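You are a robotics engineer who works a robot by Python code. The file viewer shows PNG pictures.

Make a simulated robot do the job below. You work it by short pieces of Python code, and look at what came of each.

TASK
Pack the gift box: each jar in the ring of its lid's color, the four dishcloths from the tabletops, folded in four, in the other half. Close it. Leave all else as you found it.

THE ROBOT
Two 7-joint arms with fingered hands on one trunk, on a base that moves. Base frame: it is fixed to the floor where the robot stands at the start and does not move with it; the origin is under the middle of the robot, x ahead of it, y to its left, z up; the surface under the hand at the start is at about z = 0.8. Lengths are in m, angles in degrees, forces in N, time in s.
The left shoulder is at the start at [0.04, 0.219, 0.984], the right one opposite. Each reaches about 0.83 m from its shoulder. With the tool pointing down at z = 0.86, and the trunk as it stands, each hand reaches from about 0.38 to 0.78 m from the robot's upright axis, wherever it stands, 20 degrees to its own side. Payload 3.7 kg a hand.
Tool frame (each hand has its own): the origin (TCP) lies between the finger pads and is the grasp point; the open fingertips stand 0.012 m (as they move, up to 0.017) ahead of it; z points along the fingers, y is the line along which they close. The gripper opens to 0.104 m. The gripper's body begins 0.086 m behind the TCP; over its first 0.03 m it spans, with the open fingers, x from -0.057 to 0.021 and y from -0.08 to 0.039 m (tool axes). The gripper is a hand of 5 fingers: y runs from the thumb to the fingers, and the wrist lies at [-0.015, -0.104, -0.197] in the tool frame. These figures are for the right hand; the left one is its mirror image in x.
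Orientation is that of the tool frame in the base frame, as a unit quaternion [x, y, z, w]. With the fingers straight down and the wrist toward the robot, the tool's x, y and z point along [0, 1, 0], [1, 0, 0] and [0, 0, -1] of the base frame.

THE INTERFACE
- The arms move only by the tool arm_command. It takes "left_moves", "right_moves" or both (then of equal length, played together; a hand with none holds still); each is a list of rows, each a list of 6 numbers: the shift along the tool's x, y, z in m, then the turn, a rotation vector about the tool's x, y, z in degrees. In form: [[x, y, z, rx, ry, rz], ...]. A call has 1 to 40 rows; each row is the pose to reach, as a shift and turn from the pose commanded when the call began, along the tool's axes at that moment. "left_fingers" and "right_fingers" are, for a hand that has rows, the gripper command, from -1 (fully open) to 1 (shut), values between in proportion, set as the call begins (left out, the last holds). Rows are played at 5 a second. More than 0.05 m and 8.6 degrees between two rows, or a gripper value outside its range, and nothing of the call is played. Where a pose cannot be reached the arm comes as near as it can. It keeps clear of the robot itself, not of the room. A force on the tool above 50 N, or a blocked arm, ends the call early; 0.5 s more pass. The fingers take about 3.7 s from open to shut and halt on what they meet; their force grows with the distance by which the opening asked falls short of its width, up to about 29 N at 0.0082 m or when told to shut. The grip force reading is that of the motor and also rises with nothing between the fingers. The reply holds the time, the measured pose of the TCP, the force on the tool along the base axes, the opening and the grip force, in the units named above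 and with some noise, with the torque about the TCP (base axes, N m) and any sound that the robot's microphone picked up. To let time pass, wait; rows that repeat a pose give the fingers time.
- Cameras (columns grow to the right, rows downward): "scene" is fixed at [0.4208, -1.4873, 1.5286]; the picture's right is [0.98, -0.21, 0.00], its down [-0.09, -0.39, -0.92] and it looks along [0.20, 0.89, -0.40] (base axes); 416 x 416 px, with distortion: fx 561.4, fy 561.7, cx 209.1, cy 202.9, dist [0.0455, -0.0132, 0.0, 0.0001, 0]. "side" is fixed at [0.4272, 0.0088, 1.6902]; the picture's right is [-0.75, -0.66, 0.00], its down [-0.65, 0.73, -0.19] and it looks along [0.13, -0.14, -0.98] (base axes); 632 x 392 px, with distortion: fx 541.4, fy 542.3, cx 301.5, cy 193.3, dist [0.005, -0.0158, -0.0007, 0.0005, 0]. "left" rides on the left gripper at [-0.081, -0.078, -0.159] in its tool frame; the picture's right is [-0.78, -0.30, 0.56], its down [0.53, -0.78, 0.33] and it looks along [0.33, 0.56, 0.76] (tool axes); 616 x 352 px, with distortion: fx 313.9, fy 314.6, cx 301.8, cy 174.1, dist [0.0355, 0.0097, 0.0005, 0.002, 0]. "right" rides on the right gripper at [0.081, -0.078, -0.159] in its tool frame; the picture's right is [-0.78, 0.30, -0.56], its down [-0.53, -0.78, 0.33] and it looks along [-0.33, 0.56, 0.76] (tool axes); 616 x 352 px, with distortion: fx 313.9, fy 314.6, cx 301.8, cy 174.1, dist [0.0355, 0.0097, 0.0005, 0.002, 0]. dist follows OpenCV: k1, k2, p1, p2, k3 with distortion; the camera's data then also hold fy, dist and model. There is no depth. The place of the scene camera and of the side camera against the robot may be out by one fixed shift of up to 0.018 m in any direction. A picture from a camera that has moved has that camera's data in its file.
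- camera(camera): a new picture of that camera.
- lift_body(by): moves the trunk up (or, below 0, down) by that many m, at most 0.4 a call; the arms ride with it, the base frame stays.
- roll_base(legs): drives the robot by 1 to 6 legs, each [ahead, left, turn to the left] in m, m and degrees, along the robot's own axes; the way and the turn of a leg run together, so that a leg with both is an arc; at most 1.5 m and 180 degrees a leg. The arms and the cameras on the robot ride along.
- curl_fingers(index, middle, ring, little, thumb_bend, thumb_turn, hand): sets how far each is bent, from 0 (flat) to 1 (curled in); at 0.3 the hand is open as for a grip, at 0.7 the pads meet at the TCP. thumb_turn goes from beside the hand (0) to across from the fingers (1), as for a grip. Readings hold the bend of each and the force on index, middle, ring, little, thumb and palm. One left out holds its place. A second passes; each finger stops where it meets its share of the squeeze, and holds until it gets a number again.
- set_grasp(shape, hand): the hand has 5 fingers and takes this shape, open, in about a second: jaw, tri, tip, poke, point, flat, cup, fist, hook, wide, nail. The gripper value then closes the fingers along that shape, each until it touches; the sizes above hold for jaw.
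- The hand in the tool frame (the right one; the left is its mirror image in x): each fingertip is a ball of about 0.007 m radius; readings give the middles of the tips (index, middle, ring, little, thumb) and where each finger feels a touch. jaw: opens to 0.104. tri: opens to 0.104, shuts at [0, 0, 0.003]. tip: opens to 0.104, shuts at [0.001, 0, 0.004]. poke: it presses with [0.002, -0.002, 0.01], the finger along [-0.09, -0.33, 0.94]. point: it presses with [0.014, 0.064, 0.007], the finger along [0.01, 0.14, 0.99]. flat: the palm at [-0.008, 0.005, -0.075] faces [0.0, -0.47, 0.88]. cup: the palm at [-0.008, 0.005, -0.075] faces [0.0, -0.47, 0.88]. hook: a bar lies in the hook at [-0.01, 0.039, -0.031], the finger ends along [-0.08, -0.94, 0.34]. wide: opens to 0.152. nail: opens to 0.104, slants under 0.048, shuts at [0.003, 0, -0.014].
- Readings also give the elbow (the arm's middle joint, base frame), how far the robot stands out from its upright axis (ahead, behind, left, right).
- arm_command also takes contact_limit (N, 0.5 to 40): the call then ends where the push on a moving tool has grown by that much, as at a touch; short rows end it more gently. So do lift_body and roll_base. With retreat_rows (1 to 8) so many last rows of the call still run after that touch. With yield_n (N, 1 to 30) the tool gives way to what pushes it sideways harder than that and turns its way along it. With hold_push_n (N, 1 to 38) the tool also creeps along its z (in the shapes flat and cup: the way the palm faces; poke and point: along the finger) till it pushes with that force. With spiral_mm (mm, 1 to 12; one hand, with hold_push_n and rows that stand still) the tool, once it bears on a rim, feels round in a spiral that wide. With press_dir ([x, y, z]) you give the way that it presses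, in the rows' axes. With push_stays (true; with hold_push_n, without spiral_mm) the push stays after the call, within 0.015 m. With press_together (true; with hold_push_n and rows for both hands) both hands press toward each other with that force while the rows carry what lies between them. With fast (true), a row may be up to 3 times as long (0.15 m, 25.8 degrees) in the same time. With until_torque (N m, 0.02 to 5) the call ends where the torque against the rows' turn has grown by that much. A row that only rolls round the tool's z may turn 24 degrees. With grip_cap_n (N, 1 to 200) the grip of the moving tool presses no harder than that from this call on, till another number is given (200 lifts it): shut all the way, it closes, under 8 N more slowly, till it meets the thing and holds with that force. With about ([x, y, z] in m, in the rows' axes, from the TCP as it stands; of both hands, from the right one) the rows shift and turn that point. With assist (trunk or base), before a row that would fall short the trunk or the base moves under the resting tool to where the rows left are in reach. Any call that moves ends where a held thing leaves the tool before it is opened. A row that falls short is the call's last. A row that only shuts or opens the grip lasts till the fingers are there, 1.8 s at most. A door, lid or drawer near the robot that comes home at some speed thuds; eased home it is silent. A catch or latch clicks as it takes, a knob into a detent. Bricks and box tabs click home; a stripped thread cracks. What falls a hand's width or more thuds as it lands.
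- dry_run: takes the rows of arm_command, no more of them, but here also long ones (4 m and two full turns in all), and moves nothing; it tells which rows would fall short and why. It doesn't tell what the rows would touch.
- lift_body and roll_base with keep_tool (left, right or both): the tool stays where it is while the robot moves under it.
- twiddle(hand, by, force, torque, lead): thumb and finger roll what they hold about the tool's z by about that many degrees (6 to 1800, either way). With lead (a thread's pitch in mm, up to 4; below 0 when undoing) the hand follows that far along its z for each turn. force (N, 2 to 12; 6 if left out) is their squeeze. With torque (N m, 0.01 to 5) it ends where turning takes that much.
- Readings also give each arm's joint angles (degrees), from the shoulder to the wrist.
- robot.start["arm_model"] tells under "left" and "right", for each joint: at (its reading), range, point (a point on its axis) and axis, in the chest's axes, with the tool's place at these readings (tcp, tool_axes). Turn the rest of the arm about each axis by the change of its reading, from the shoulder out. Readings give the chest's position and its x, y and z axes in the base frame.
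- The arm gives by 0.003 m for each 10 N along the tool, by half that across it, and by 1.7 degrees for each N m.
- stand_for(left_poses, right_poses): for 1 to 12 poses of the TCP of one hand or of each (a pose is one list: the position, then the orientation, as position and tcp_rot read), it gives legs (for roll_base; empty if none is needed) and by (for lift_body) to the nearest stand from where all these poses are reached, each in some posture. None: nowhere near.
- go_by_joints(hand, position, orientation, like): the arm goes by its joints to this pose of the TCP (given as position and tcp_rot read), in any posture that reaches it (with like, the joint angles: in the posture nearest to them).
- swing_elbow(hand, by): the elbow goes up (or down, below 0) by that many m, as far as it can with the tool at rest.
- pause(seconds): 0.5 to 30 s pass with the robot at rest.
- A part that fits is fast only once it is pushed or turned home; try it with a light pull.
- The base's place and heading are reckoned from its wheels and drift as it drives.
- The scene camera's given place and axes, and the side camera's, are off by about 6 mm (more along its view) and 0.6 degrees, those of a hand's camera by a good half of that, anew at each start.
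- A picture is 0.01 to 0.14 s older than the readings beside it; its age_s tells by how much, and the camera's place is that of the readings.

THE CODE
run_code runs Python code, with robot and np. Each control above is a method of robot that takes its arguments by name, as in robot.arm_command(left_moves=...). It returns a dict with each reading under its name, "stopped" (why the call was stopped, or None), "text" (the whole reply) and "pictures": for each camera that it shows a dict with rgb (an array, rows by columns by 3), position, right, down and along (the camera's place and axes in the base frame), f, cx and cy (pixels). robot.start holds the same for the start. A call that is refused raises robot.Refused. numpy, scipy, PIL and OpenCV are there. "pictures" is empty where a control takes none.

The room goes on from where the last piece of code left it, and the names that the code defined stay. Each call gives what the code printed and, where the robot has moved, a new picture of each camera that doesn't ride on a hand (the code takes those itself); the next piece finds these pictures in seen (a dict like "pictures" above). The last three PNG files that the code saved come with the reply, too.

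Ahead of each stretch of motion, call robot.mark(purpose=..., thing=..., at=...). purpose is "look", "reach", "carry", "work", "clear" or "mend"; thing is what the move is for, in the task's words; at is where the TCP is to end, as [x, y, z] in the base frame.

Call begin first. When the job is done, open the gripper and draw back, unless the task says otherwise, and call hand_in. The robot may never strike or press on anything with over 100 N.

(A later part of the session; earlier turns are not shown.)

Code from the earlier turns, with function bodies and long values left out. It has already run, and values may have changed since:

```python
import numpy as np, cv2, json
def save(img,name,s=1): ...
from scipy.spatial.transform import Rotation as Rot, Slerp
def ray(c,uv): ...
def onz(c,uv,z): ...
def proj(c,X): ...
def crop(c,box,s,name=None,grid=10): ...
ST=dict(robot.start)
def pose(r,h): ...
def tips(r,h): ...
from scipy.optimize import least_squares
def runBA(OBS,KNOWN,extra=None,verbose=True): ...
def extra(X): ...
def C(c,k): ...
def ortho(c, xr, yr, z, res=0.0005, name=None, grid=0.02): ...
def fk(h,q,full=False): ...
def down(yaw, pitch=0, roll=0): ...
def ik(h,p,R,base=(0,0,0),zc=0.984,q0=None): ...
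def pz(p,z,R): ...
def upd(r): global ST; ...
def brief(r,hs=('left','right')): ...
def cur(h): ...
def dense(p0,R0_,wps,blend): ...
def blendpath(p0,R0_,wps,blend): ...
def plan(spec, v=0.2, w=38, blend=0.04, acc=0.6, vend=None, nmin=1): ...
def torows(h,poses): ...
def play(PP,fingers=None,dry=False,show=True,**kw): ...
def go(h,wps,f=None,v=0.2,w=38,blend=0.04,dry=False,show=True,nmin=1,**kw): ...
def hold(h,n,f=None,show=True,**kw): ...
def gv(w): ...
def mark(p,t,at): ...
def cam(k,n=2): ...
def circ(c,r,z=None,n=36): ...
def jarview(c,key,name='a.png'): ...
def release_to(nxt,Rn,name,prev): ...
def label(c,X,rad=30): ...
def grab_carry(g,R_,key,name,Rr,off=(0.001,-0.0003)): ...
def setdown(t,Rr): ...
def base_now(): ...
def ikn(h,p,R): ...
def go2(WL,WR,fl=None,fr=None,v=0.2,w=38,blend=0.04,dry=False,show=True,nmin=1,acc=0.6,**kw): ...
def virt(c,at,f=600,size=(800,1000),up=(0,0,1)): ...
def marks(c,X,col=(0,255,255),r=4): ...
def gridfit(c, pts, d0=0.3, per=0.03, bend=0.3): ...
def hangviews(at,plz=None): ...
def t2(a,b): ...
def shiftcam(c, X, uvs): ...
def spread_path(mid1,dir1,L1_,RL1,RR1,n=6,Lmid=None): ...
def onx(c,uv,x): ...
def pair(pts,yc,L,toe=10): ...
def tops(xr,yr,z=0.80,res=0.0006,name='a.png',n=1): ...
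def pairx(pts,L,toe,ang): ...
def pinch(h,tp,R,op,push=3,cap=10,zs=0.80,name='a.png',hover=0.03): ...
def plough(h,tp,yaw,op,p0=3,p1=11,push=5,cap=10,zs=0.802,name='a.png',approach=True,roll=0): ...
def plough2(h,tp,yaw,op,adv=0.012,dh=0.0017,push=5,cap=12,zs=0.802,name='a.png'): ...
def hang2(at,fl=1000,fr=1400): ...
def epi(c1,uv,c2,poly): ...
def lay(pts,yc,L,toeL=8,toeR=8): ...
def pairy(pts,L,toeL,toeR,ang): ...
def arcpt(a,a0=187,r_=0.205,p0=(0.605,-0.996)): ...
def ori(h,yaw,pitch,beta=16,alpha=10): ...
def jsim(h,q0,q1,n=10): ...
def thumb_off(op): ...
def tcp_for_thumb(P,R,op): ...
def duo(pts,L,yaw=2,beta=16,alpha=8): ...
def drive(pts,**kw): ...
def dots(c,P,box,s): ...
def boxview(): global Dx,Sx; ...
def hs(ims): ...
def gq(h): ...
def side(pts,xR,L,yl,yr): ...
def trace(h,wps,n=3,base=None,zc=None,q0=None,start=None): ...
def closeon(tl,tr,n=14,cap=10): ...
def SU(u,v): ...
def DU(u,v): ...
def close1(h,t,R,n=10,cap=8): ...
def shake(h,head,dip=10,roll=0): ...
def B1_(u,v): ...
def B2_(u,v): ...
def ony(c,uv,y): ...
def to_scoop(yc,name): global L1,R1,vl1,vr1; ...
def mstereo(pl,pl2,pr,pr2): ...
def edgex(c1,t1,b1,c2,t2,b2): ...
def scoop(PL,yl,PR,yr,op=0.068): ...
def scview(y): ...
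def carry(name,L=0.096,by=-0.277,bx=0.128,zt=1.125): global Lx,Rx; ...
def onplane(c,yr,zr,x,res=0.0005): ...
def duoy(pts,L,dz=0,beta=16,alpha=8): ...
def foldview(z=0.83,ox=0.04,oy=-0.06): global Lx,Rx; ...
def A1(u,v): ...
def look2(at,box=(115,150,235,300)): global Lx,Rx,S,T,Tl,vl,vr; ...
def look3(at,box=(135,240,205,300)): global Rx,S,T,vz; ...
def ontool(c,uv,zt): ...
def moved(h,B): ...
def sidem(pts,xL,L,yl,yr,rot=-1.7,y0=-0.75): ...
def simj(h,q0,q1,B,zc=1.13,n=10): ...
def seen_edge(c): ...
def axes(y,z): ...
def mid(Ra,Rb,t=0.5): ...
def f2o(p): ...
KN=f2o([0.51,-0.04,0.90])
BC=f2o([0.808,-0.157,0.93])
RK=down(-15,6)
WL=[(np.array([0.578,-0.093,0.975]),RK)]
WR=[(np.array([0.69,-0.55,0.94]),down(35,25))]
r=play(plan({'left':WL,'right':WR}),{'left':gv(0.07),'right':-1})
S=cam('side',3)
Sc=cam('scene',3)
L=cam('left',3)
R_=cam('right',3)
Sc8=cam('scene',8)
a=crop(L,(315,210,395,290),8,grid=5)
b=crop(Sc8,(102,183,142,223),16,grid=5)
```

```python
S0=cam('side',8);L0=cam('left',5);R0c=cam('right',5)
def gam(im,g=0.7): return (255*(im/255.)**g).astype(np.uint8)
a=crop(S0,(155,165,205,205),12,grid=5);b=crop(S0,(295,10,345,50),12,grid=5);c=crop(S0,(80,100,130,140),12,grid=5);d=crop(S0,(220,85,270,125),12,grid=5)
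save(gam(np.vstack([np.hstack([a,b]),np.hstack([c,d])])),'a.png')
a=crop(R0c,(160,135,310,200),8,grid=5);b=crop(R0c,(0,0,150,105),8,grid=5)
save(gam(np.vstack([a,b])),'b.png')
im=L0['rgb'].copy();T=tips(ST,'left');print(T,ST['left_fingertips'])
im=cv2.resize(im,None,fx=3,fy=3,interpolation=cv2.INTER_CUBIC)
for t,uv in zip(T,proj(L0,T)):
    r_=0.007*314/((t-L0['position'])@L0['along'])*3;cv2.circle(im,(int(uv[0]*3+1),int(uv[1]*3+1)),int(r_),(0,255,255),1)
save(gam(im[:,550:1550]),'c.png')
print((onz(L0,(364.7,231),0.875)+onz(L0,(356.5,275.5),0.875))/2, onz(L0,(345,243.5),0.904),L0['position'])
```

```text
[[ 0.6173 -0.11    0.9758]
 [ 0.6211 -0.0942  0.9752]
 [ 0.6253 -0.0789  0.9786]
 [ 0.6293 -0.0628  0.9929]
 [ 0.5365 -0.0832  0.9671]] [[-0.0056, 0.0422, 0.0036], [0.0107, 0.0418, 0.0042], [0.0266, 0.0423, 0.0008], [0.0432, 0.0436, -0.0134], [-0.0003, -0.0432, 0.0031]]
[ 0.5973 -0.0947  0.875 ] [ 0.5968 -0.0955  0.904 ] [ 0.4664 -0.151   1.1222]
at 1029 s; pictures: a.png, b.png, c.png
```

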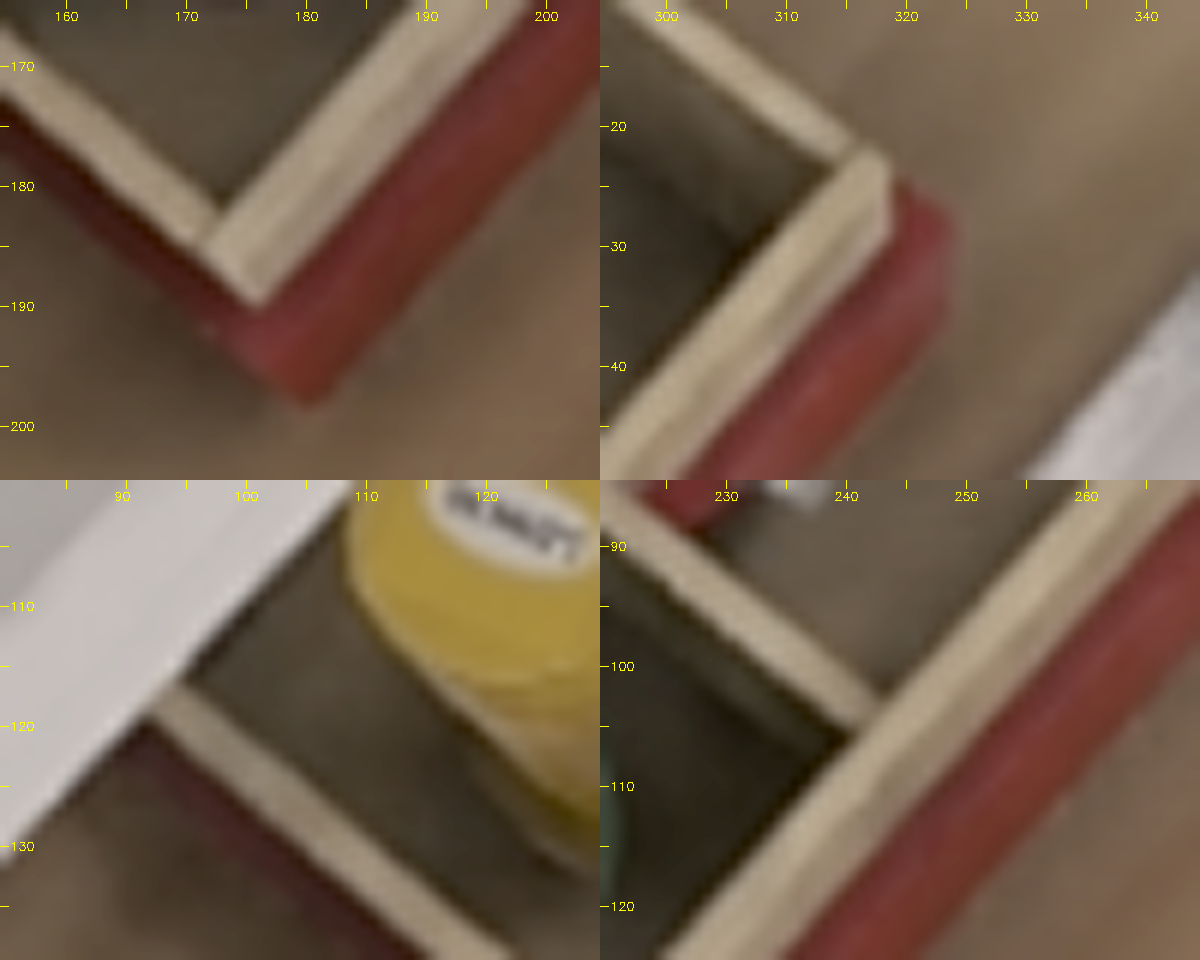

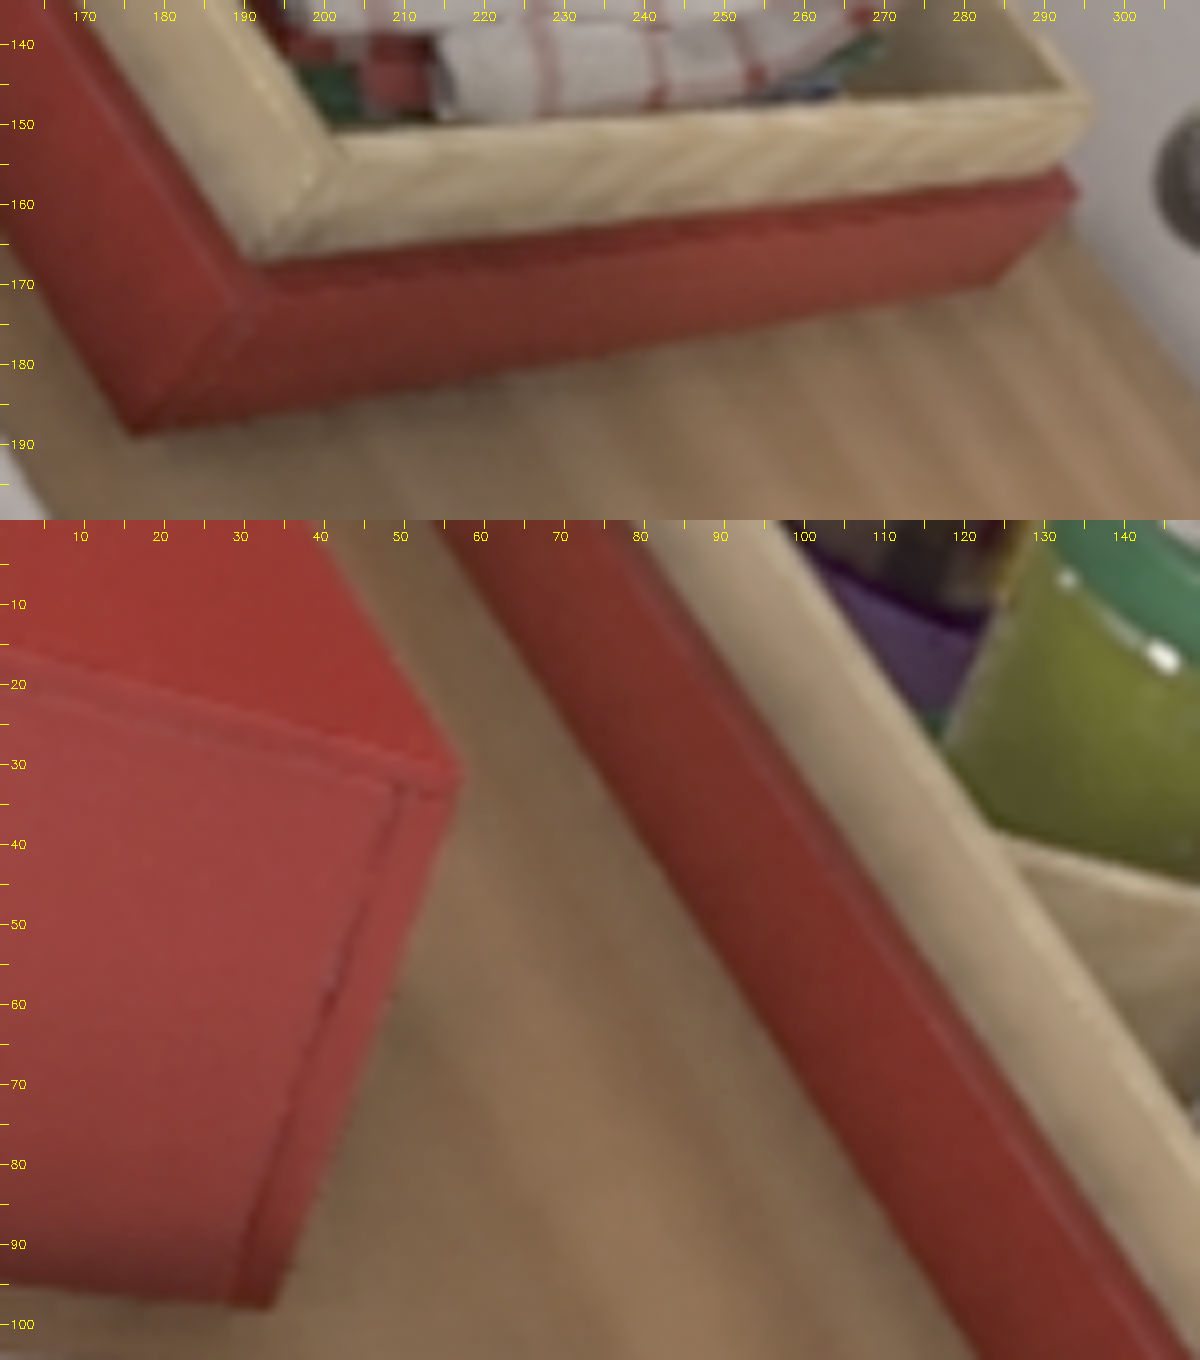

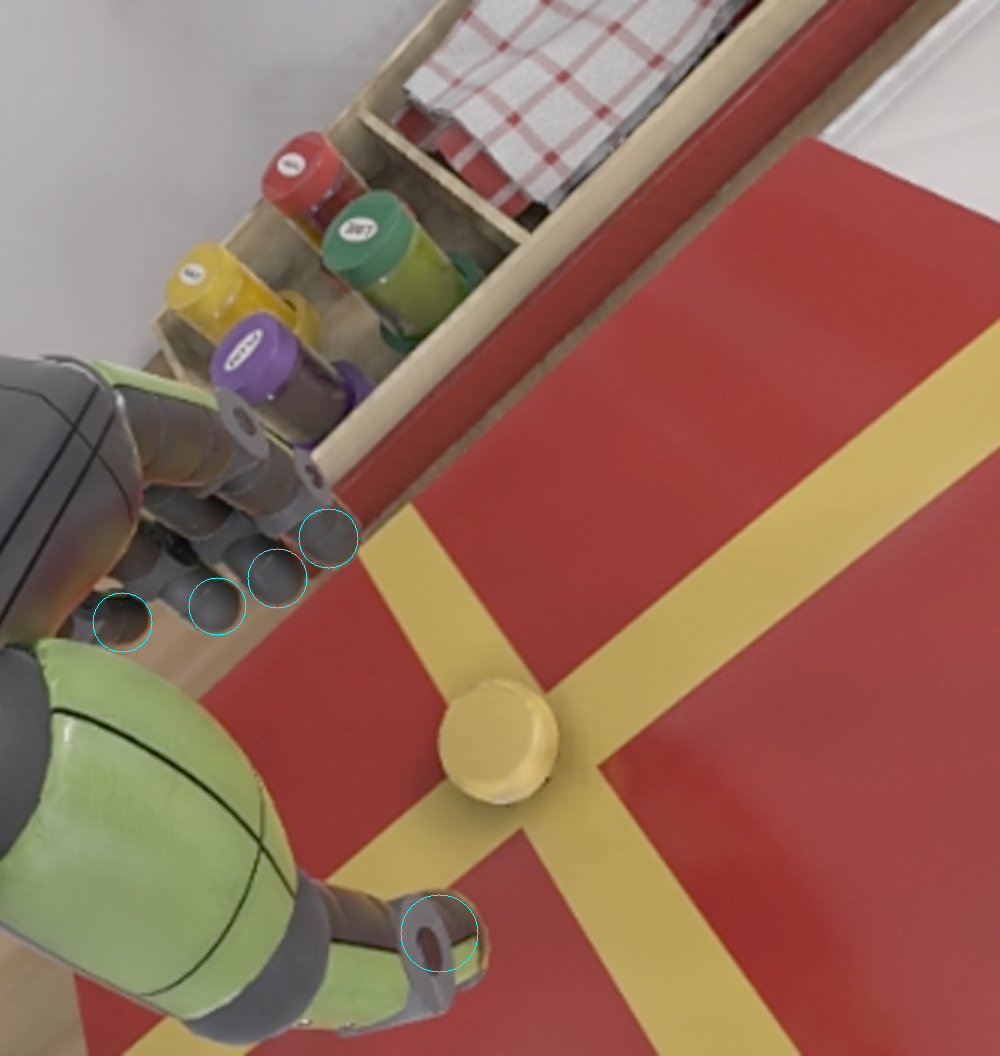

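```python
def edge(c,A,B,n=30,w=3.0,ch=None):
    # subpixel edge points near the projected 3D segment A-B
    im=c['rgb'].astype(np.float32);out=[]
    ts=np.linspace(0,1,n);U=proj(c,np.outer(1-ts,A)+np.outer(ts,B));d=np.gradient(U,axis=0);d/=np.linalg.norm(d,axis=1)[:,None];N=np.c_[-d[:,1],d[:,0]]
    s=np.arange(-w-1,w+1.01,0.25)
    for u,nn,dd in zip(U,N,d):
        pr=0
        for k in(-1,0,1):
            q=u+k*dd+np.outer(s,nn)
            if q[:,0].min()<1 or q[:,1].min()<1 or q[:,0].max()>im.shape[1]-2 or q[:,1].max()>im.shape[0]-2: pr=None;break
            pr=pr+cv2.remap(im,q[:,:1].astype(np.float32),q[:,1:].astype(np.float32),cv2.INTER_CUBIC)[:,0]
        if pr is None: continue
        g=np.linalg.norm(pr[4:]-pr[:-4],axis=1) if ch is None else np.abs((pr[4:]-pr[:-4])@np.array(ch,float));ss=s[2:-2]
        i=np.argmax(g);m=(abs(ss-ss[i])<=1.25);wt=np.clip(g[m]-g[i]*0.4,0,None);out.append(u+nn*(ss[m]@wt/wt.sum()))
    return np.array(out)
def fitline(c,A,B,ax,**kw):
    z=A[2];U=edge(c,np.array(A,float),np.array(B,float),**kw);P=np.array([onz(c,u,z) for u in U]);o=1-ax;m=np.ones(len(P),bool)
    for it in range(3):
        k=np.polyfit(P[m,o],P[m,ax],1);e=P[:,ax]-np.polyval(k,P[:,o]);m=abs(e)<max(2*e[m].std(),0.0003)
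    return k,round(float(e[m].std()),5),int(m.sum()),round(float(np.degrees(np.arctan(k[0]))*(-1 if ax==0 else 1)),2)
np.set_printoptions(precision=4,suppress=True)
print('side lid far',fitline(S0,[0.614,0.14,0.875],[0.620,-0.22,0.875],0))
print('side lid near',fitline(S0,[0.398,0.14,0.875],[0.404,-0.22,0.875],0))
print('side lid left',fitline(S0,[0.41,0.148,0.875],[0.60,0.151,0.875],1))
print('side lid right',fitline(S0,[0.41,-0.230,0.875],[0.60,-0.227,0.875],1))
for n_,uv,z in(('bFL',(180.7,199),0.8),('bFR',(323.8,36),0.8),('tFR',(324.2,28.3),0.83),('lFL',(175.8,190.3),0.83),('lFR',(318.8,29),0.83),('ltFR',(318.7,23.3),0.85)): print('side',n_,onz(S0,uv,z))
for n_,uv,z in(('bFR',(176,189),0.8),('tFR',(190.5,172),0.83),('bBR',(283.5,170),0.8),('tBR',(294.3,158.5),0.83),('lFR',(192,167.3),0.83),('ltFR',(200.3,154.5),0.85),('ltBR',(296.3,147.5),0.85),('lidt',(57.3,30.3),0.875),('lidb',(33.3,98),0.8)): print('right',n_,onz(R0c,uv,z),onz(R0c,uv,z-0.005))
print('L lid far',fitline(L0,[0.7045,-0.12,0.875],[0.6945,-0.28,0.875],0))
print('L ribbon far',fitline(L0,[0.609,-0.115,0.875],[0.5995,-0.28,0.875],0))
print('L ribbon near',fitline(L0,[0.583,-0.115,0.875],[0.573,-0.28,0.875],0))
print('L lid right',fitline(L0,[0.57,-0.283,0.875],[0.69,-0.2895,0.875],1))
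print('L rib left',fitline(L0,[0.53,-0.0775,0.875],[0.70,-0.0875,0.875],1))
print('L rib right',fitline(L0,[0.52,-0.104,0.875],[0.70,-0.1145,0.875],1))
ortho(L0,(0.72,1.02),(-0.44,0.0),0.83,0.0004,'a.png');ortho(L0,(0.72,1.02),(-0.44,0.0),0.85,0.0004,'b.png')
```

```text
side lid far (array([-0.0179,  0.6168]), 0.00012, 28, 1.03)
side lid near (array([-0.0171,  0.4009]), 0.00023, 23, 0.98)
side lid left (array([0.0172, 0.1409]), 0.00014, 26, 0.99)
side lid right (array([-0.0109, -0.2247]), 0.00105, 30, -0.62)
side bFL [0.6937 0.0287 0.8   ]
side bFR [ 0.7069 -0.3483  0.8   ]
side tFR [ 0.7066 -0.3471  0.83  ]
side lFL [0.7008 0.0231 0.83  ]
side lFR [ 0.7126 -0.3401  0.83  ]
side ltFR [ 0.7131 -0.3394  0.85  ]
right bFR [ 0.7631 -0.4232  0.8   ] [ 0.7677 -0.4204  0.795 ]
right tFR [ 0.7641 -0.424   0.83  ] [ 0.7694 -0.4209  0.825 ]
right bBR [ 0.975  -0.4342  0.8   ] [ 0.9838 -0.4317  0.795 ]
right tBR [ 0.9732 -0.4344  0.83  ] [ 0.9832 -0.4315  0.825 ]
right lFR [ 0.7699 -0.4186  0.83  ] [ 0.7753 -0.4153  0.825 ]
right ltFR [ 0.7691 -0.4178  0.85  ] [ 0.775  -0.4142  0.845 ]
right ltBR [ 0.9628 -0.4274  0.85  ] [ 0.9735 -0.424   0.845 ]
right lidt [ 0.688  -0.2931  0.875 ] [ 0.6924 -0.2854  0.87  ]
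right lidb [ 0.687  -0.2947  0.8   ] [ 0.6901 -0.2894  0.795 ]
L lid far (array([0.108 , 0.7229]), 0.00109, 26, -6.16)
L ribbon far (array([0.0615, 0.6164]), 2e-05, 30, -3.52)
L ribbon near (array([0.0613, 0.5898]), 2e-05, 30, -3.51)
L lid right (array([-0.0616, -0.2473]), 8e-05, 30, -3.53)
L rib left (array([-0.0597, -0.0454]), 3e-05, 22, -3.41)
L rib right (array([-0.0603, -0.0725]), 2e-05, 26, -3.45)
at 1029 s; pictures: a.png, b.png
```

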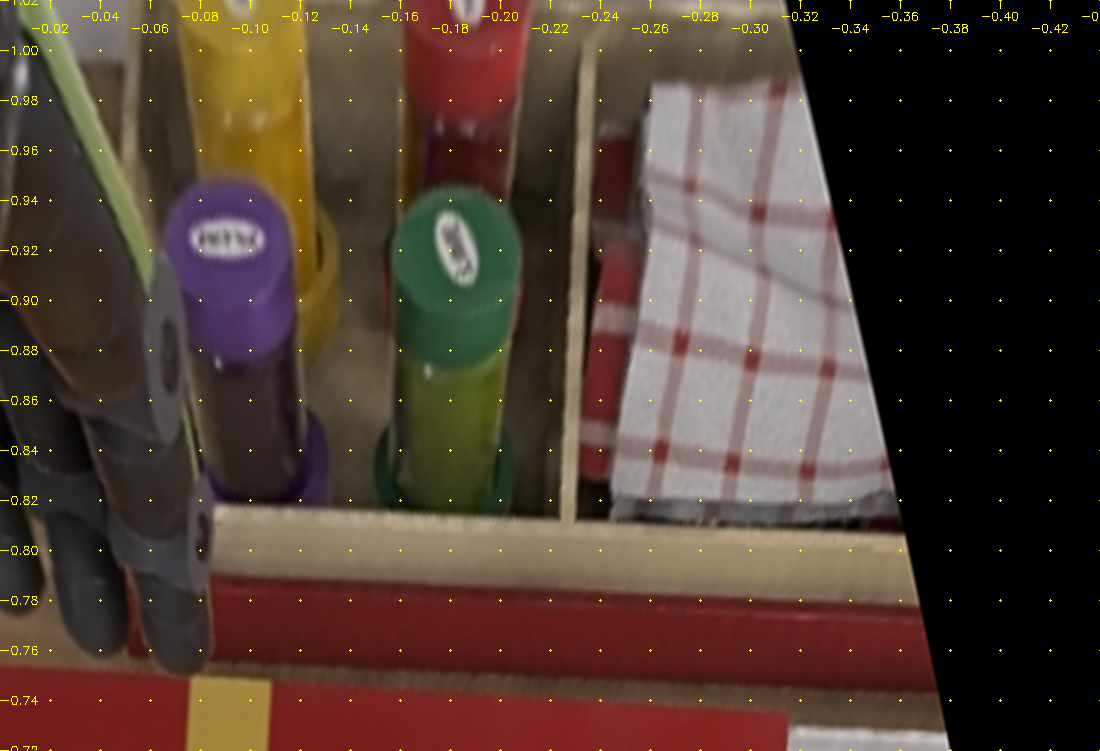

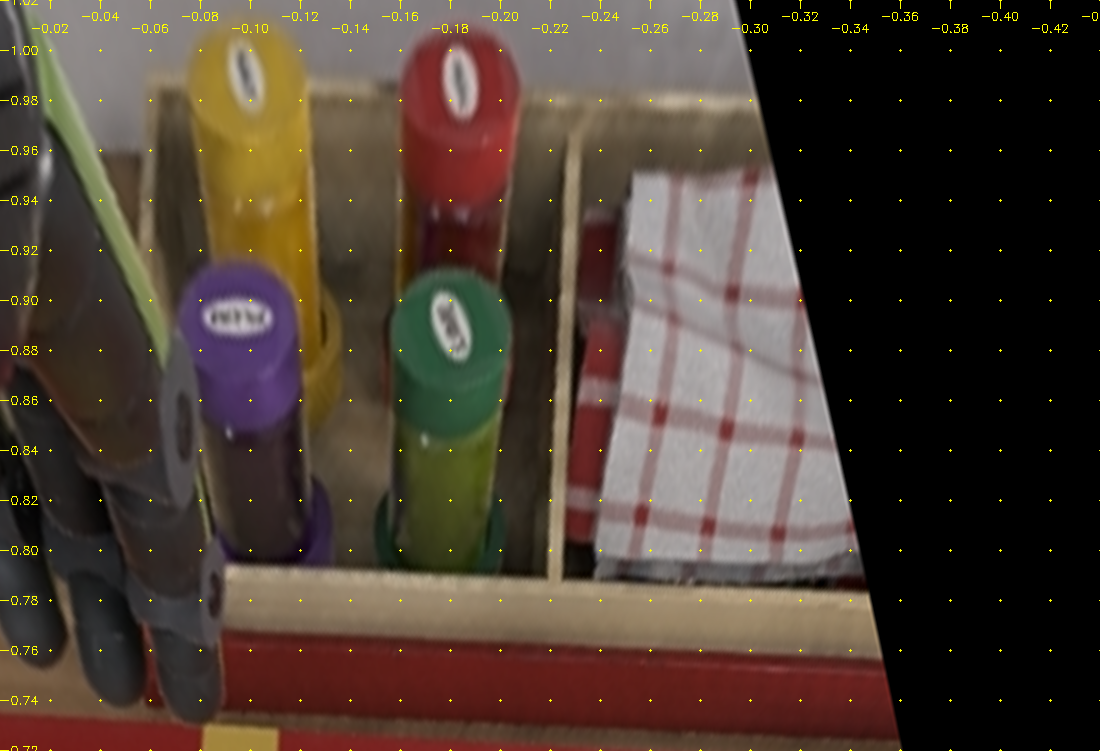

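```python
RK=down(-15,3);PK=np.array([0.5965,-0.097,0.8935])
W=[(PK+[0,0,0.035],RK),(PK,RK)]
r=go('left',W,dry=True,v=0.12,blend=0.02);assert 'every row' in r['text']
mark('reach','box lid knob',PK)
r=go('left',W,f=gv(0.056),v=0.12,blend=0.02)
L=cam('left',3);Sc=cam('scene',4)
print(tips(ST,'left'))
save(gam(L['rgb']),'a.png',2);crop(Sc,(85,160,165,230),12,'b.png')
```

```text
5 every row is in reach
left fingertips at the last pose, as now bent (base frame): [[0.636, -0.114, 0.892], [0.64, -0.098, 0.892], [0.644, -0.082, 0.896], [0.649, -0.067, 0.909], [0.555, -0.087, 0.888]]
t 1030.5 stopped: None base [0.1518, -0.3219, -2.2] chest z 1.1274
  left [ 0.596  -0.0977  0.8937] yaw -14.9 z [ 0.05 -0.01 -1.  ] F [-1.1, -2.4, -1.2] w 0.0554 gf 0.0 [0.1, 0.1, 0.0, 0.1, 0.1, 0.0] 
     q [111.5, 69.8, -124.0, 130.7, 49.7, -51.3, 63.9] elb [0.334, 0.1839, 1.1642]
  >> left joints allow a turn about the tool's z of: [220.0, -110.0]
  >> stops so far: 1
[[ 0.6284 -0.1126  0.8914]
 [ 0.6329 -0.0963  0.8926]
 [ 0.6374 -0.0811  0.8954]
 [ 0.6426 -0.0655  0.9081]
 [ 0.5615 -0.0883  0.889 ]]
at 1030 s; pictures: scene, side, a.png, b.png
```

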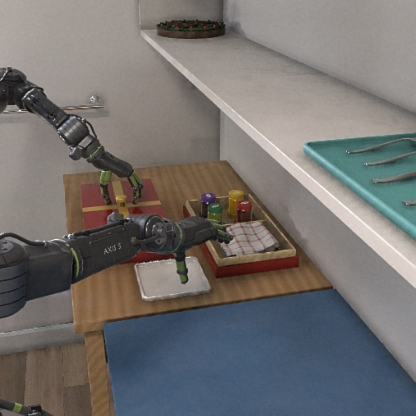

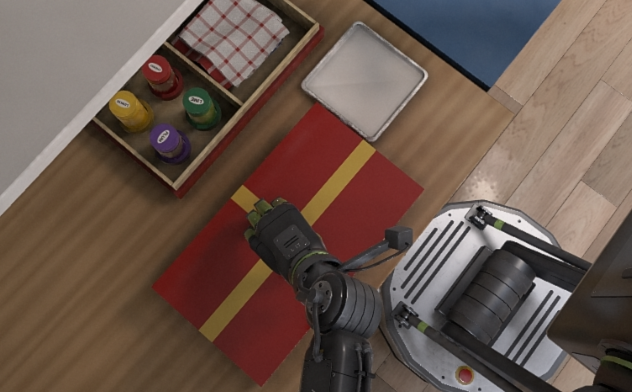

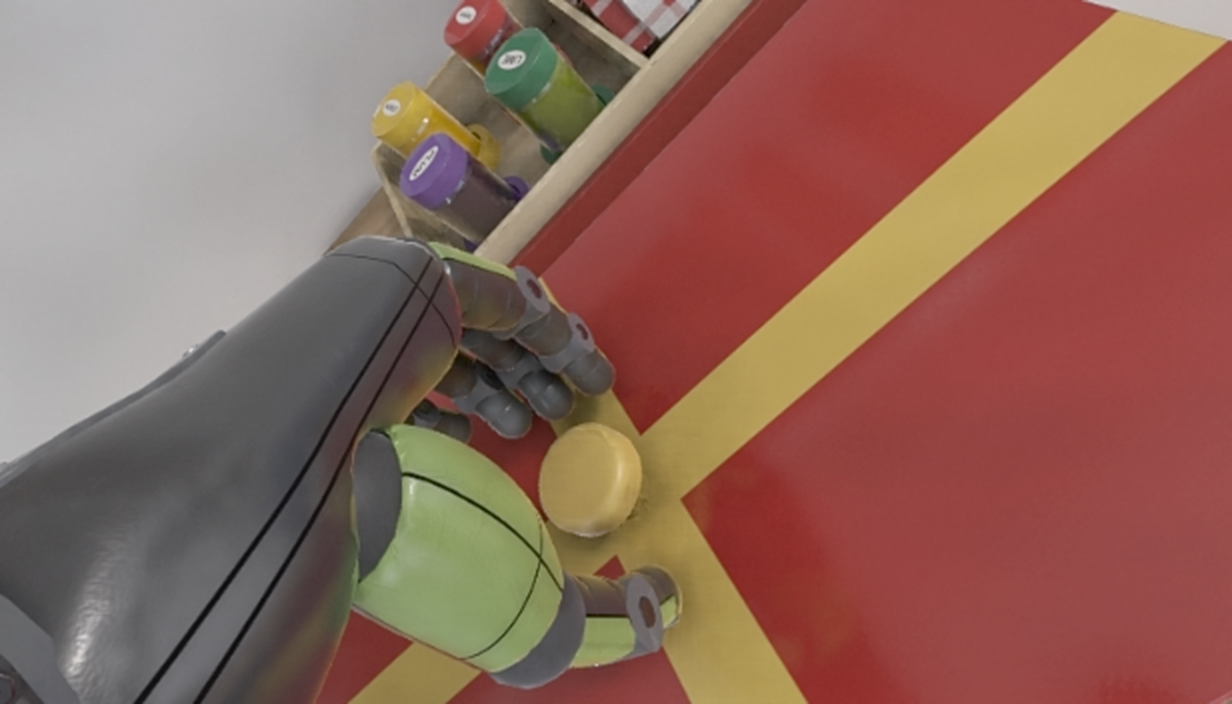

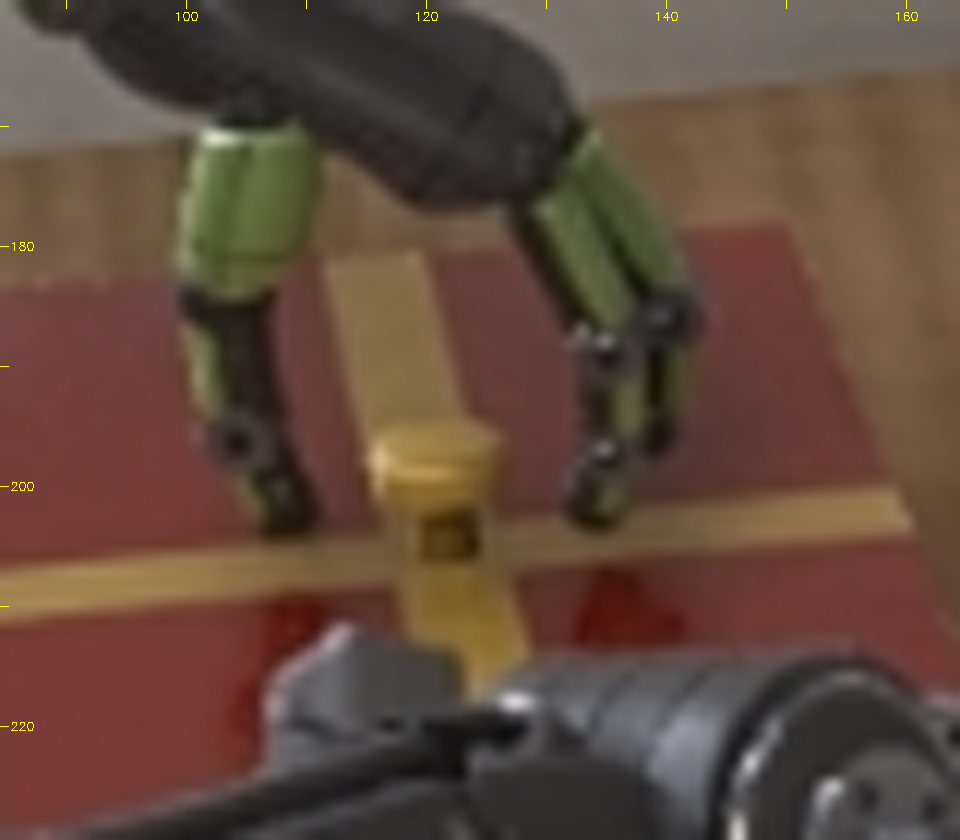

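```python
HW,HL,RB=0.108,0.189,0.0133
LSEG=[((RB,-0.025,0),(RB,-0.18,0)),((-RB,-0.025,0),(-RB,-0.18,0)),((-0.02,-RB,0),(-0.06,-RB,0)),((-0.042,RB,0),(-0.058,RB,0)),((0.02,-RB,0),(0.045,-RB,0)),((-0.012,-HL,0),(0.025,-HL,0)),((HW,-0.02,0),(HW,-0.13,0))]
def lidfit(c,p0,R0,segs=LSEG,w=4,free=6,name=None,prior=1e-3,its=2):
    p0=np.array(p0,float)
    for it in range(its):
        obs=[]
        for A,B in segs:
            U=edge(c,p0+R0.apply(A),p0+R0.apply(B),n=int(np.clip(np.linalg.norm(np.subtract(A,B))/0.004,5,30)),w=w if it==0 else 2)
            if len(U): obs.append((np.array(A),np.array(B),U,np.array([ray(c,u)[1] for u in U])))
        def f(x):
            x=np.r_[x,np.zeros(6-len(x))];p=p0+[x[0],x[1],x[3]];R=Rot.from_rotvec([x[4],x[5],x[2]])*R0;e=[]
            for A,B,U,D in obs:
                n=np.cross(p+R.apply(A)-c['position'],p+R.apply(B)-c['position']);n/=np.linalg.norm(n);e+=list(D@n*c['f'])
            return np.r_[e,x*prior]
        s=least_squares(f,np.zeros(free),loss='cauchy',f_scale=0.3,x_scale=0.001);x=np.r_[s.x,np.zeros(6-free)]
        p0=p0+[x[0],x[1],x[3]];R0=Rot.from_rotvec([x[4],x[5],x[2]])*R0
    print('lid',p0,'rx ry yaw',R0.as_euler('xyz',degrees=True).round(2),'med res px',np.median(abs(s.fun[:-6])).round(2),len(s.fun))
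    if name:
        k=2;im=cv2.resize(gam(c['rgb']),None,fx=k,fy=k,interpolation=cv2.INTER_CUBIC)
        for A,B,U,D in obs:
            for u in U: cv2.circle(im,(int(round(u[0]*k+.5)),int(round(u[1]*k+.5))),1,(0,255,255),-1)
        save(im,name)
    return p0,R0
L1=cam('left',5)
Rz=lambda a:Rot.from_euler('z',a,degrees=True)
lidfit(L0,[0.5973,-0.0947,0.875],Rz(-3.5))
lp,lR=lidfit(L1,[0.5973,-0.0947,0.875],Rz(-3.5),w=6,name='a.png',its=3)
p,R=pose(ST,'left');print('knob in tool',R.inv().apply(lp+[0,0,0.023]-p),'cap top',onz(L1,(291,238),lp[2]+0.029))
```

```text
lid [ 0.5976 -0.0951  0.8744] rx ry yaw [-0.   -0.23 -3.52] med res px 0.05 122
lid [ 0.5972 -0.0949  0.8748] rx ry yaw [ 0.02 -0.51 -3.49] med res px 0.09 119
knob in tool [ 0.003   0.0006 -0.0041] cap top [ 0.5939 -0.0961  0.9038]
at 1030 s; pictures: a.png
```

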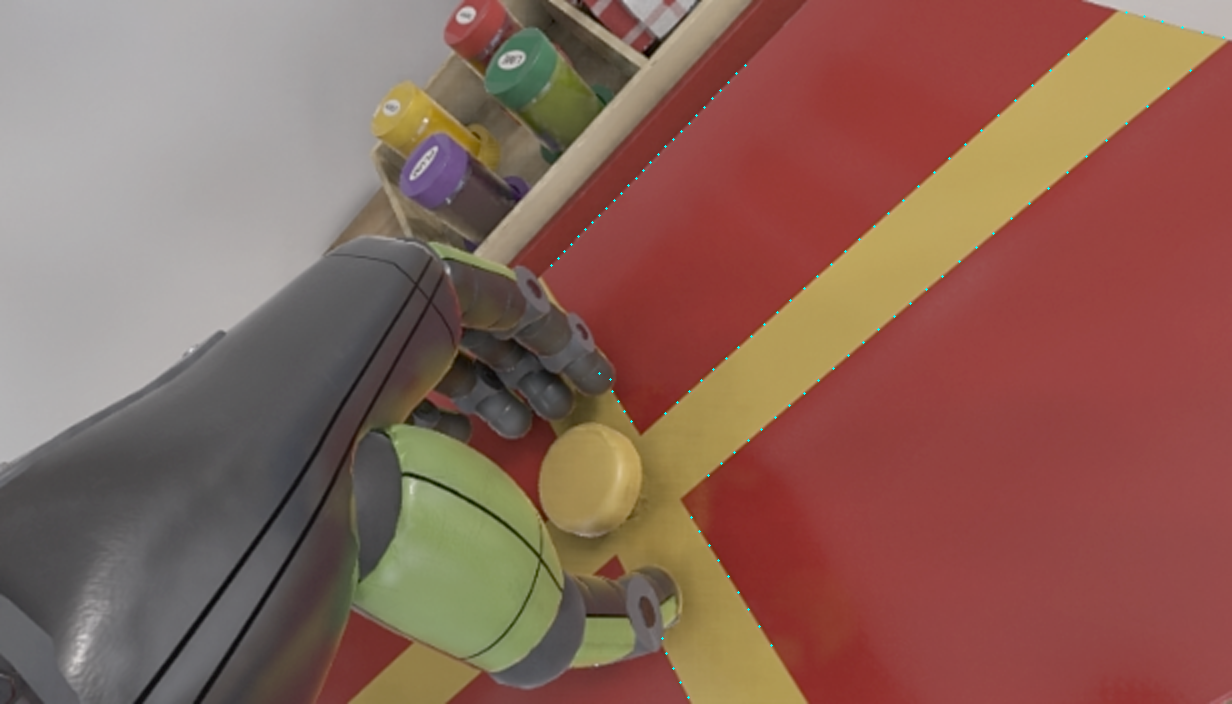

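```python
mark('reach','box lid knob',PK)
r=hold('left',4,f=1,grip_cap_n=20)
print(tips(ST,'left'));print([ln for ln in r['text'].split('\n') if 'left' in ln and 'touch' in ln])
L=cam('left',3);Sc=cam('scene',4)
lp2,lR2=lidfit(L,lp,lR,w=6,name='a.png',its=3);crop(Sc,(85,160,165,230),12,'b.png')
```

```text
t 1033.7 stopped: None base [0.1518, -0.3219, -2.2] chest z 1.1274
  left [ 0.5971 -0.0974  0.8936] yaw -14.8 z [ 0.05 -0.01 -1.  ] F [-1.2, -2.4, -1.2] w 0.0172 gf 14.4 [5.5, 5.2, 0.1, 0.0, 15.7, 0.0] 
     q [111.5, 69.8, -123.9, 130.5, 49.8, -51.2, 63.8] elb [0.334, 0.1839, 1.1642]
  >> left joints allow a turn about the tool's z of: [220.0, -110.0]
  >> stops so far: 1
[[ 0.6055 -0.106   0.8907]
 [ 0.6154 -0.0899  0.8909]
 [ 0.6139 -0.0746  0.8943]
 [ 0.6206 -0.0598  0.9064]
 [ 0.5869 -0.0954  0.8923]]
['left_touch: [[-0.0032, 0.0134, -0.0068], [0.0115, 0.0116, 0.0012], -, -, [-0.0003, -0.0108, -0.0024]]']
lid [ 0.601  -0.0904  0.8668] rx ry yaw [-5.76 -0.99 -5.95] med res px 1.0 115
at 1034 s; pictures: scene, side, a.png, b.png
```

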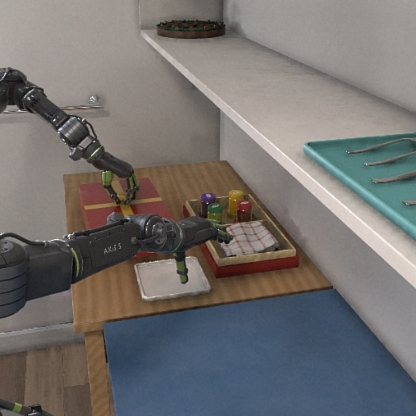

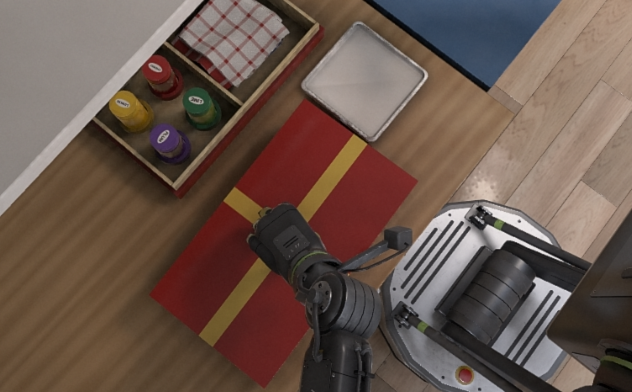

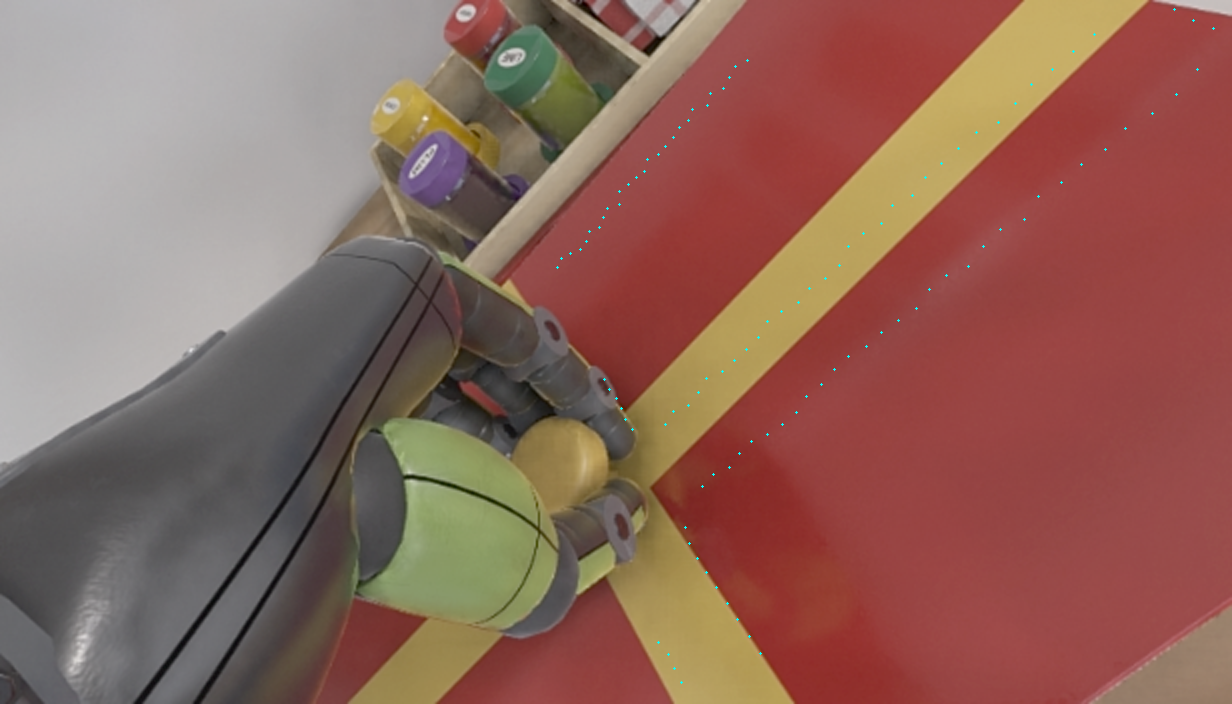

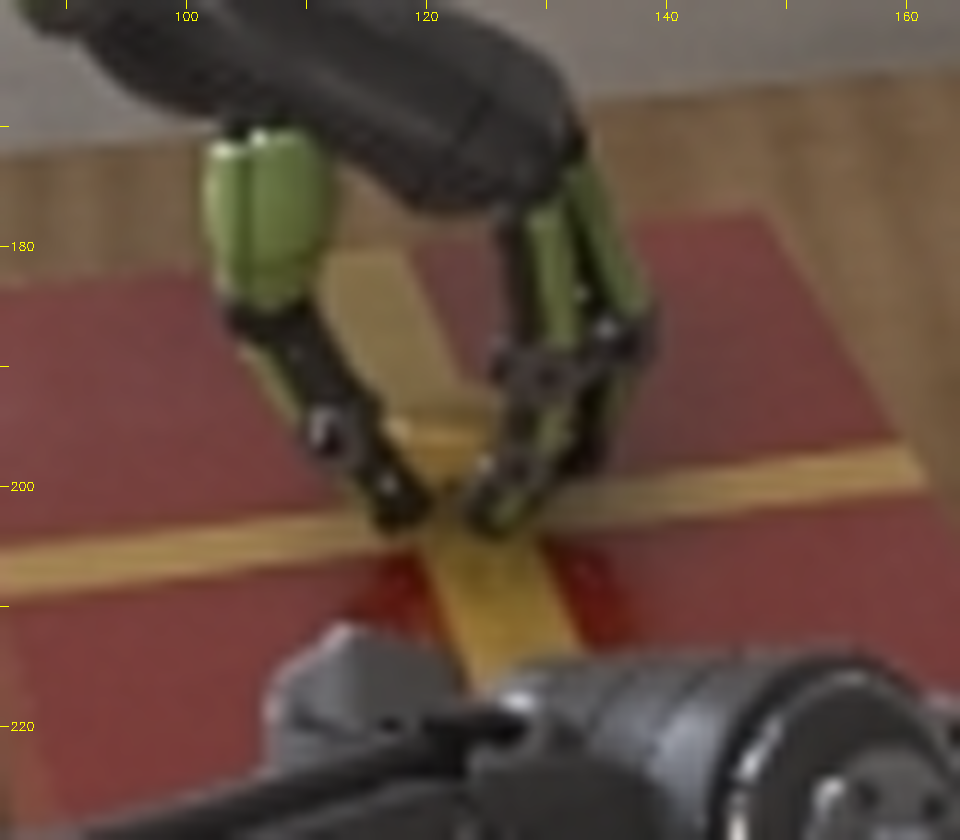

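```python
def lidinit(c,pts,lines,p0,R0):
    def f(x):
        p=p0+x[:3];R=Rot.from_rotvec(x[3:])*R0;e=[]
        for X,uv in pts: e+=list(proj(c,p+R.apply(X))[0]-uv)
        for A,B,uv in lines:
            n=np.cross(p+R.apply(A)-c['position'],p+R.apply(B)-c['position']);n/=np.linalg.norm(n);e.append(ray(c,uv)[1]@n*c['f'])
        return np.r_[e,x*5]
    s=least_squares(f,np.zeros(6));print(s.fun.round(1));return p0+s.x[:3],Rot.from_rotvec(s.x[3:])*R0
a,b=lidinit(L,[((-RB,-RB,0),(325.5,244)),((-RB,-HL,0),(576,0.5)),((HW,-RB,0),(255,141))],[((RB,0,0),(RB,-1,0),(511,0)),((RB,0,0),(RB,-1,0),(315,205)),((0,-RB,0),(1,-RB,0),(397,351)),((0,RB,0),(1,RB,0),(338,351)),((HW,0,0),(HW,1,0),(373,0))],lp,lR)
LSEG=[((RB,-0.025,0),(RB,-0.17,0)),((-RB,-0.025,0),(-RB,-0.18,0)),((-0.02,-RB,0),(-0.06,-RB,0)),((-0.042,RB,0),(-0.058,RB,0)),((-0.015,-HL,0),(-0.035,-HL,0)),((HW,-0.02,0),(HW,-0.13,0)),((-RB,0.07,0),(-RB,0.09,0)),((RB,0.08,0),(RB,0.11,0))]
lp2,lR2=lidfit(L,a,b,LSEG,w=3,name='a.png',its=3)
print('bottom corners z',[(lp2+lR2.apply([sx*HW,sy*HL,-0.075])).round(4) for sx in(1,-1) for sy in(1,-1)])
print(r['text'])
```

```text
[-0.1  0.9 -0.6 -0.6 -0.1 -0.9 -0.9  0.1  0.2 -0.4  0.5  0.   0.   0.  -0.2  0.   0.3]
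lid [ 0.6039 -0.09    0.881 ] rx ry yaw [-1.82 -0.6  -0.45] med res px 0.11 119
bottom corners z [array([0.7142, 0.0956, 0.8012]), array([ 0.7111, -0.2822,  0.8132]), array([0.4982, 0.0973, 0.7989]), array([ 0.4951, -0.2805,  0.8109])]
time_s: 1033.7
left_position: [0.5971, -0.0974, 0.8936]
left_tcp_rot: [0.792, 0.61, 0.017, 0.02]
left_wrist_force: [-1.2, -2.4, -1.2]
left_mean force: [-1.22, -2.39, -1.17]
left_moment: [0.25, -0.23, 0.22]
left_gripper_width: 0.0172
left_finger_force: 14.4
left_shape: jaw
left_bend: [0.69, 0.64, 0.67, 0.67, 0.64, 1.0]
left_finger forces: [5.5, 5.2, 0.1, 0.0, 15.7, 0.0]
left_fingertips: [[-0.0062, 0.0102, 0.0034], [0.0119, 0.0156, 0.0036], [0.0263, 0.0105, -0.0001], [0.0424, 0.0138, -0.012], [-0.0007, -0.0104, 0.0008]]
left_touch: [[-0.0032, 0.0134, -0.0068], [0.0115, 0.0116, 0.0012], -, -, [-0.0003, -0.0108, -0.0024]]
left_joint angles: [111.5, 69.8, -123.9, 130.5, 49.8, -51.2, 63.8]
left_elbow: [0.334, 0.1839, 1.1642]
right_position: [0.6898, -0.5507, 0.9399]
right_tcp_rot: [0.453, 0.865, 0.191, 0.102]
right_wrist_force: [0.4, -0.3, -1.1]
right_mean force: [0.49, -0.37, -0.92]
right_moment: [0.12, -0.07, 0.06]
right_gripper_width: 0.0983
right_finger_force: 0.1
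right_shape: jaw
right_bend: [0.3, 0.3, 0.3, 0.3, 0.34, 0.97]
right_finger forces: [0.1, 0.1, 0.0, 0.1, 0.0, 0.0]
right_fingertips: [[0.0054, 0.0585, 0.0034], [-0.0111, 0.059, 0.0044], [-0.0281, 0.0589, -0.0007], [-0.0428, 0.0568, -0.0195], [0.0007, -0.0603, 0.0003]]
right_joint angles: [93.0, 67.4, -103.6, 109.1, 72.9, -18.0, 16.0]
right_elbow: [0.316, -0.832, 1.1309]
left joints allow a turn about the tool's z of: [220.0, -110.0]
trunk travel left (down, up): [-0.365, 0.107]
robot x, y, heading: [0.1518, -0.3219, -2.2]
stands out: [0.61, 0.36, 0.58, 0.57]
chest position: [0.1565, -0.321, 1.1274]
chest axes: [[0.9993, -0.0376, -0.0017], [0.0376, 0.9993, -0.0002], [0.0017, 0.0001, 1.0]]
stops so far: 1
at 1034 s; pictures: a.png
```

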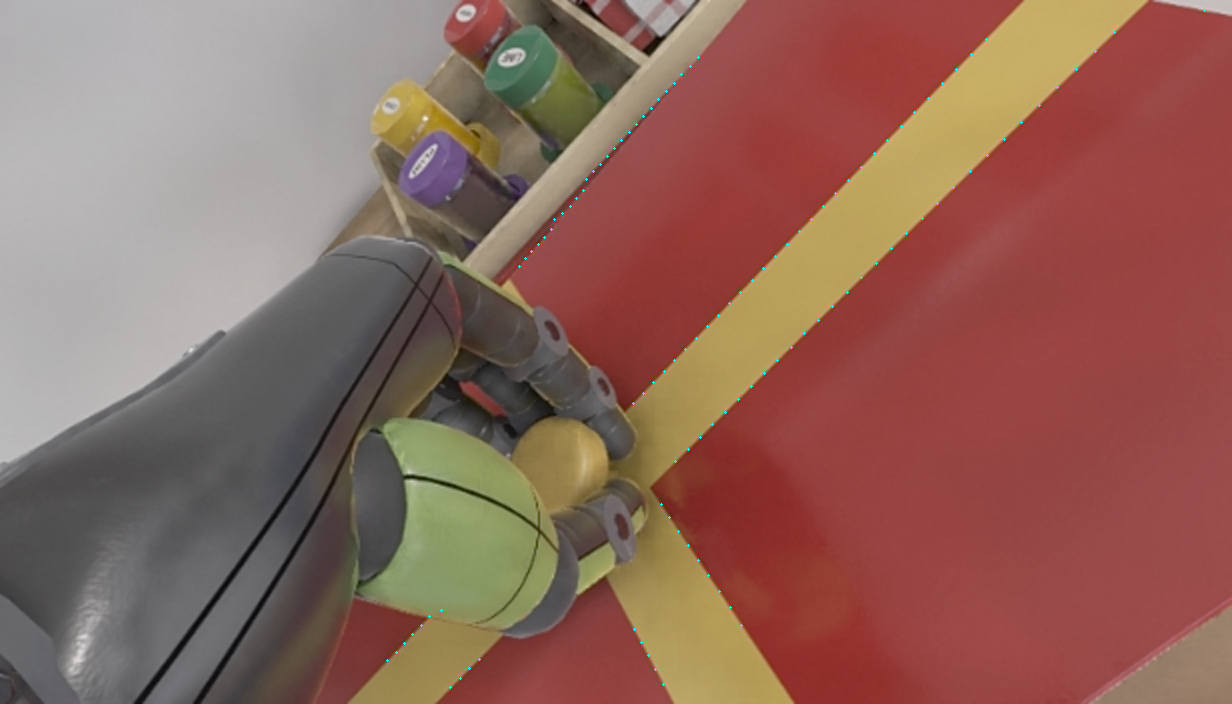

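```python
def rel(lp,lR):
    p,R=pose(ST,'left');return R.inv().apply(lp-p),R.inv()*lR
def lidnow(REL):
    p,R=pose(ST,'left');return p+R.apply(REL[0]),R*REL[1]
REL=rel(lp2,lR2)
W=[(PK+[0.0,0.002,0.065],RK)]
r=go('left',W,dry=True,v=0.1);assert 'every row' in r['text']
mark('carry','box lid',W[0][0])
r=go('left',W,v=0.1)
L=cam('left',4);R_=cam('right',3)
lp3,lR3=lidfit(L,*lidnow(REL),LSEG,w=8,name='a.png',its=3);print(r['left_touch'],r['left_moment'])
save(gam(R_['rgb']),'b.png',2)
```

```text
4 every row is in reach
left fingertips at the last pose, as now bent (base frame): [[0.605, -0.104, 0.956], [0.615, -0.088, 0.956], [0.614, -0.072, 0.959], [0.62, -0.059, 0.971], [0.587, -0.094, 0.957]]
t 1035.7 stopped: None base [0.1518, -0.3219, -2.2] chest z 1.1272
  left [ 0.5965 -0.0954  0.9577] yaw -15.0 z [ 0.05 -0.01 -1.  ] F [-1.2, -2.2, -4.9] w 0.0152 gf 20.6 [7.1, 8.8, 1.8, 0.1, 22.6, 0.0] 
     q [122.2, 71.2, -121.1, 131.0, 64.9, -56.6, 55.5] elb [0.32, 0.187, 1.1819]
  >> left joints allow a turn about the tool's z of: [210.0, -120.0]
  >> stops so far: 1
lid [ 0.6041 -0.0874  0.9446] rx ry yaw [-2.67 -0.44  2.21] med res px 0.04 117
[[-0.003, 0.013, -0.0071], [0.0112, 0.0114, 0.0024], [0.0241, 0.012, -0.0062], None, [-0.0013, -0.01, -0.0018]] [0.23, -0.23, 0.23]
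at 1036 s; pictures: scene, side, a.png, b.png
```

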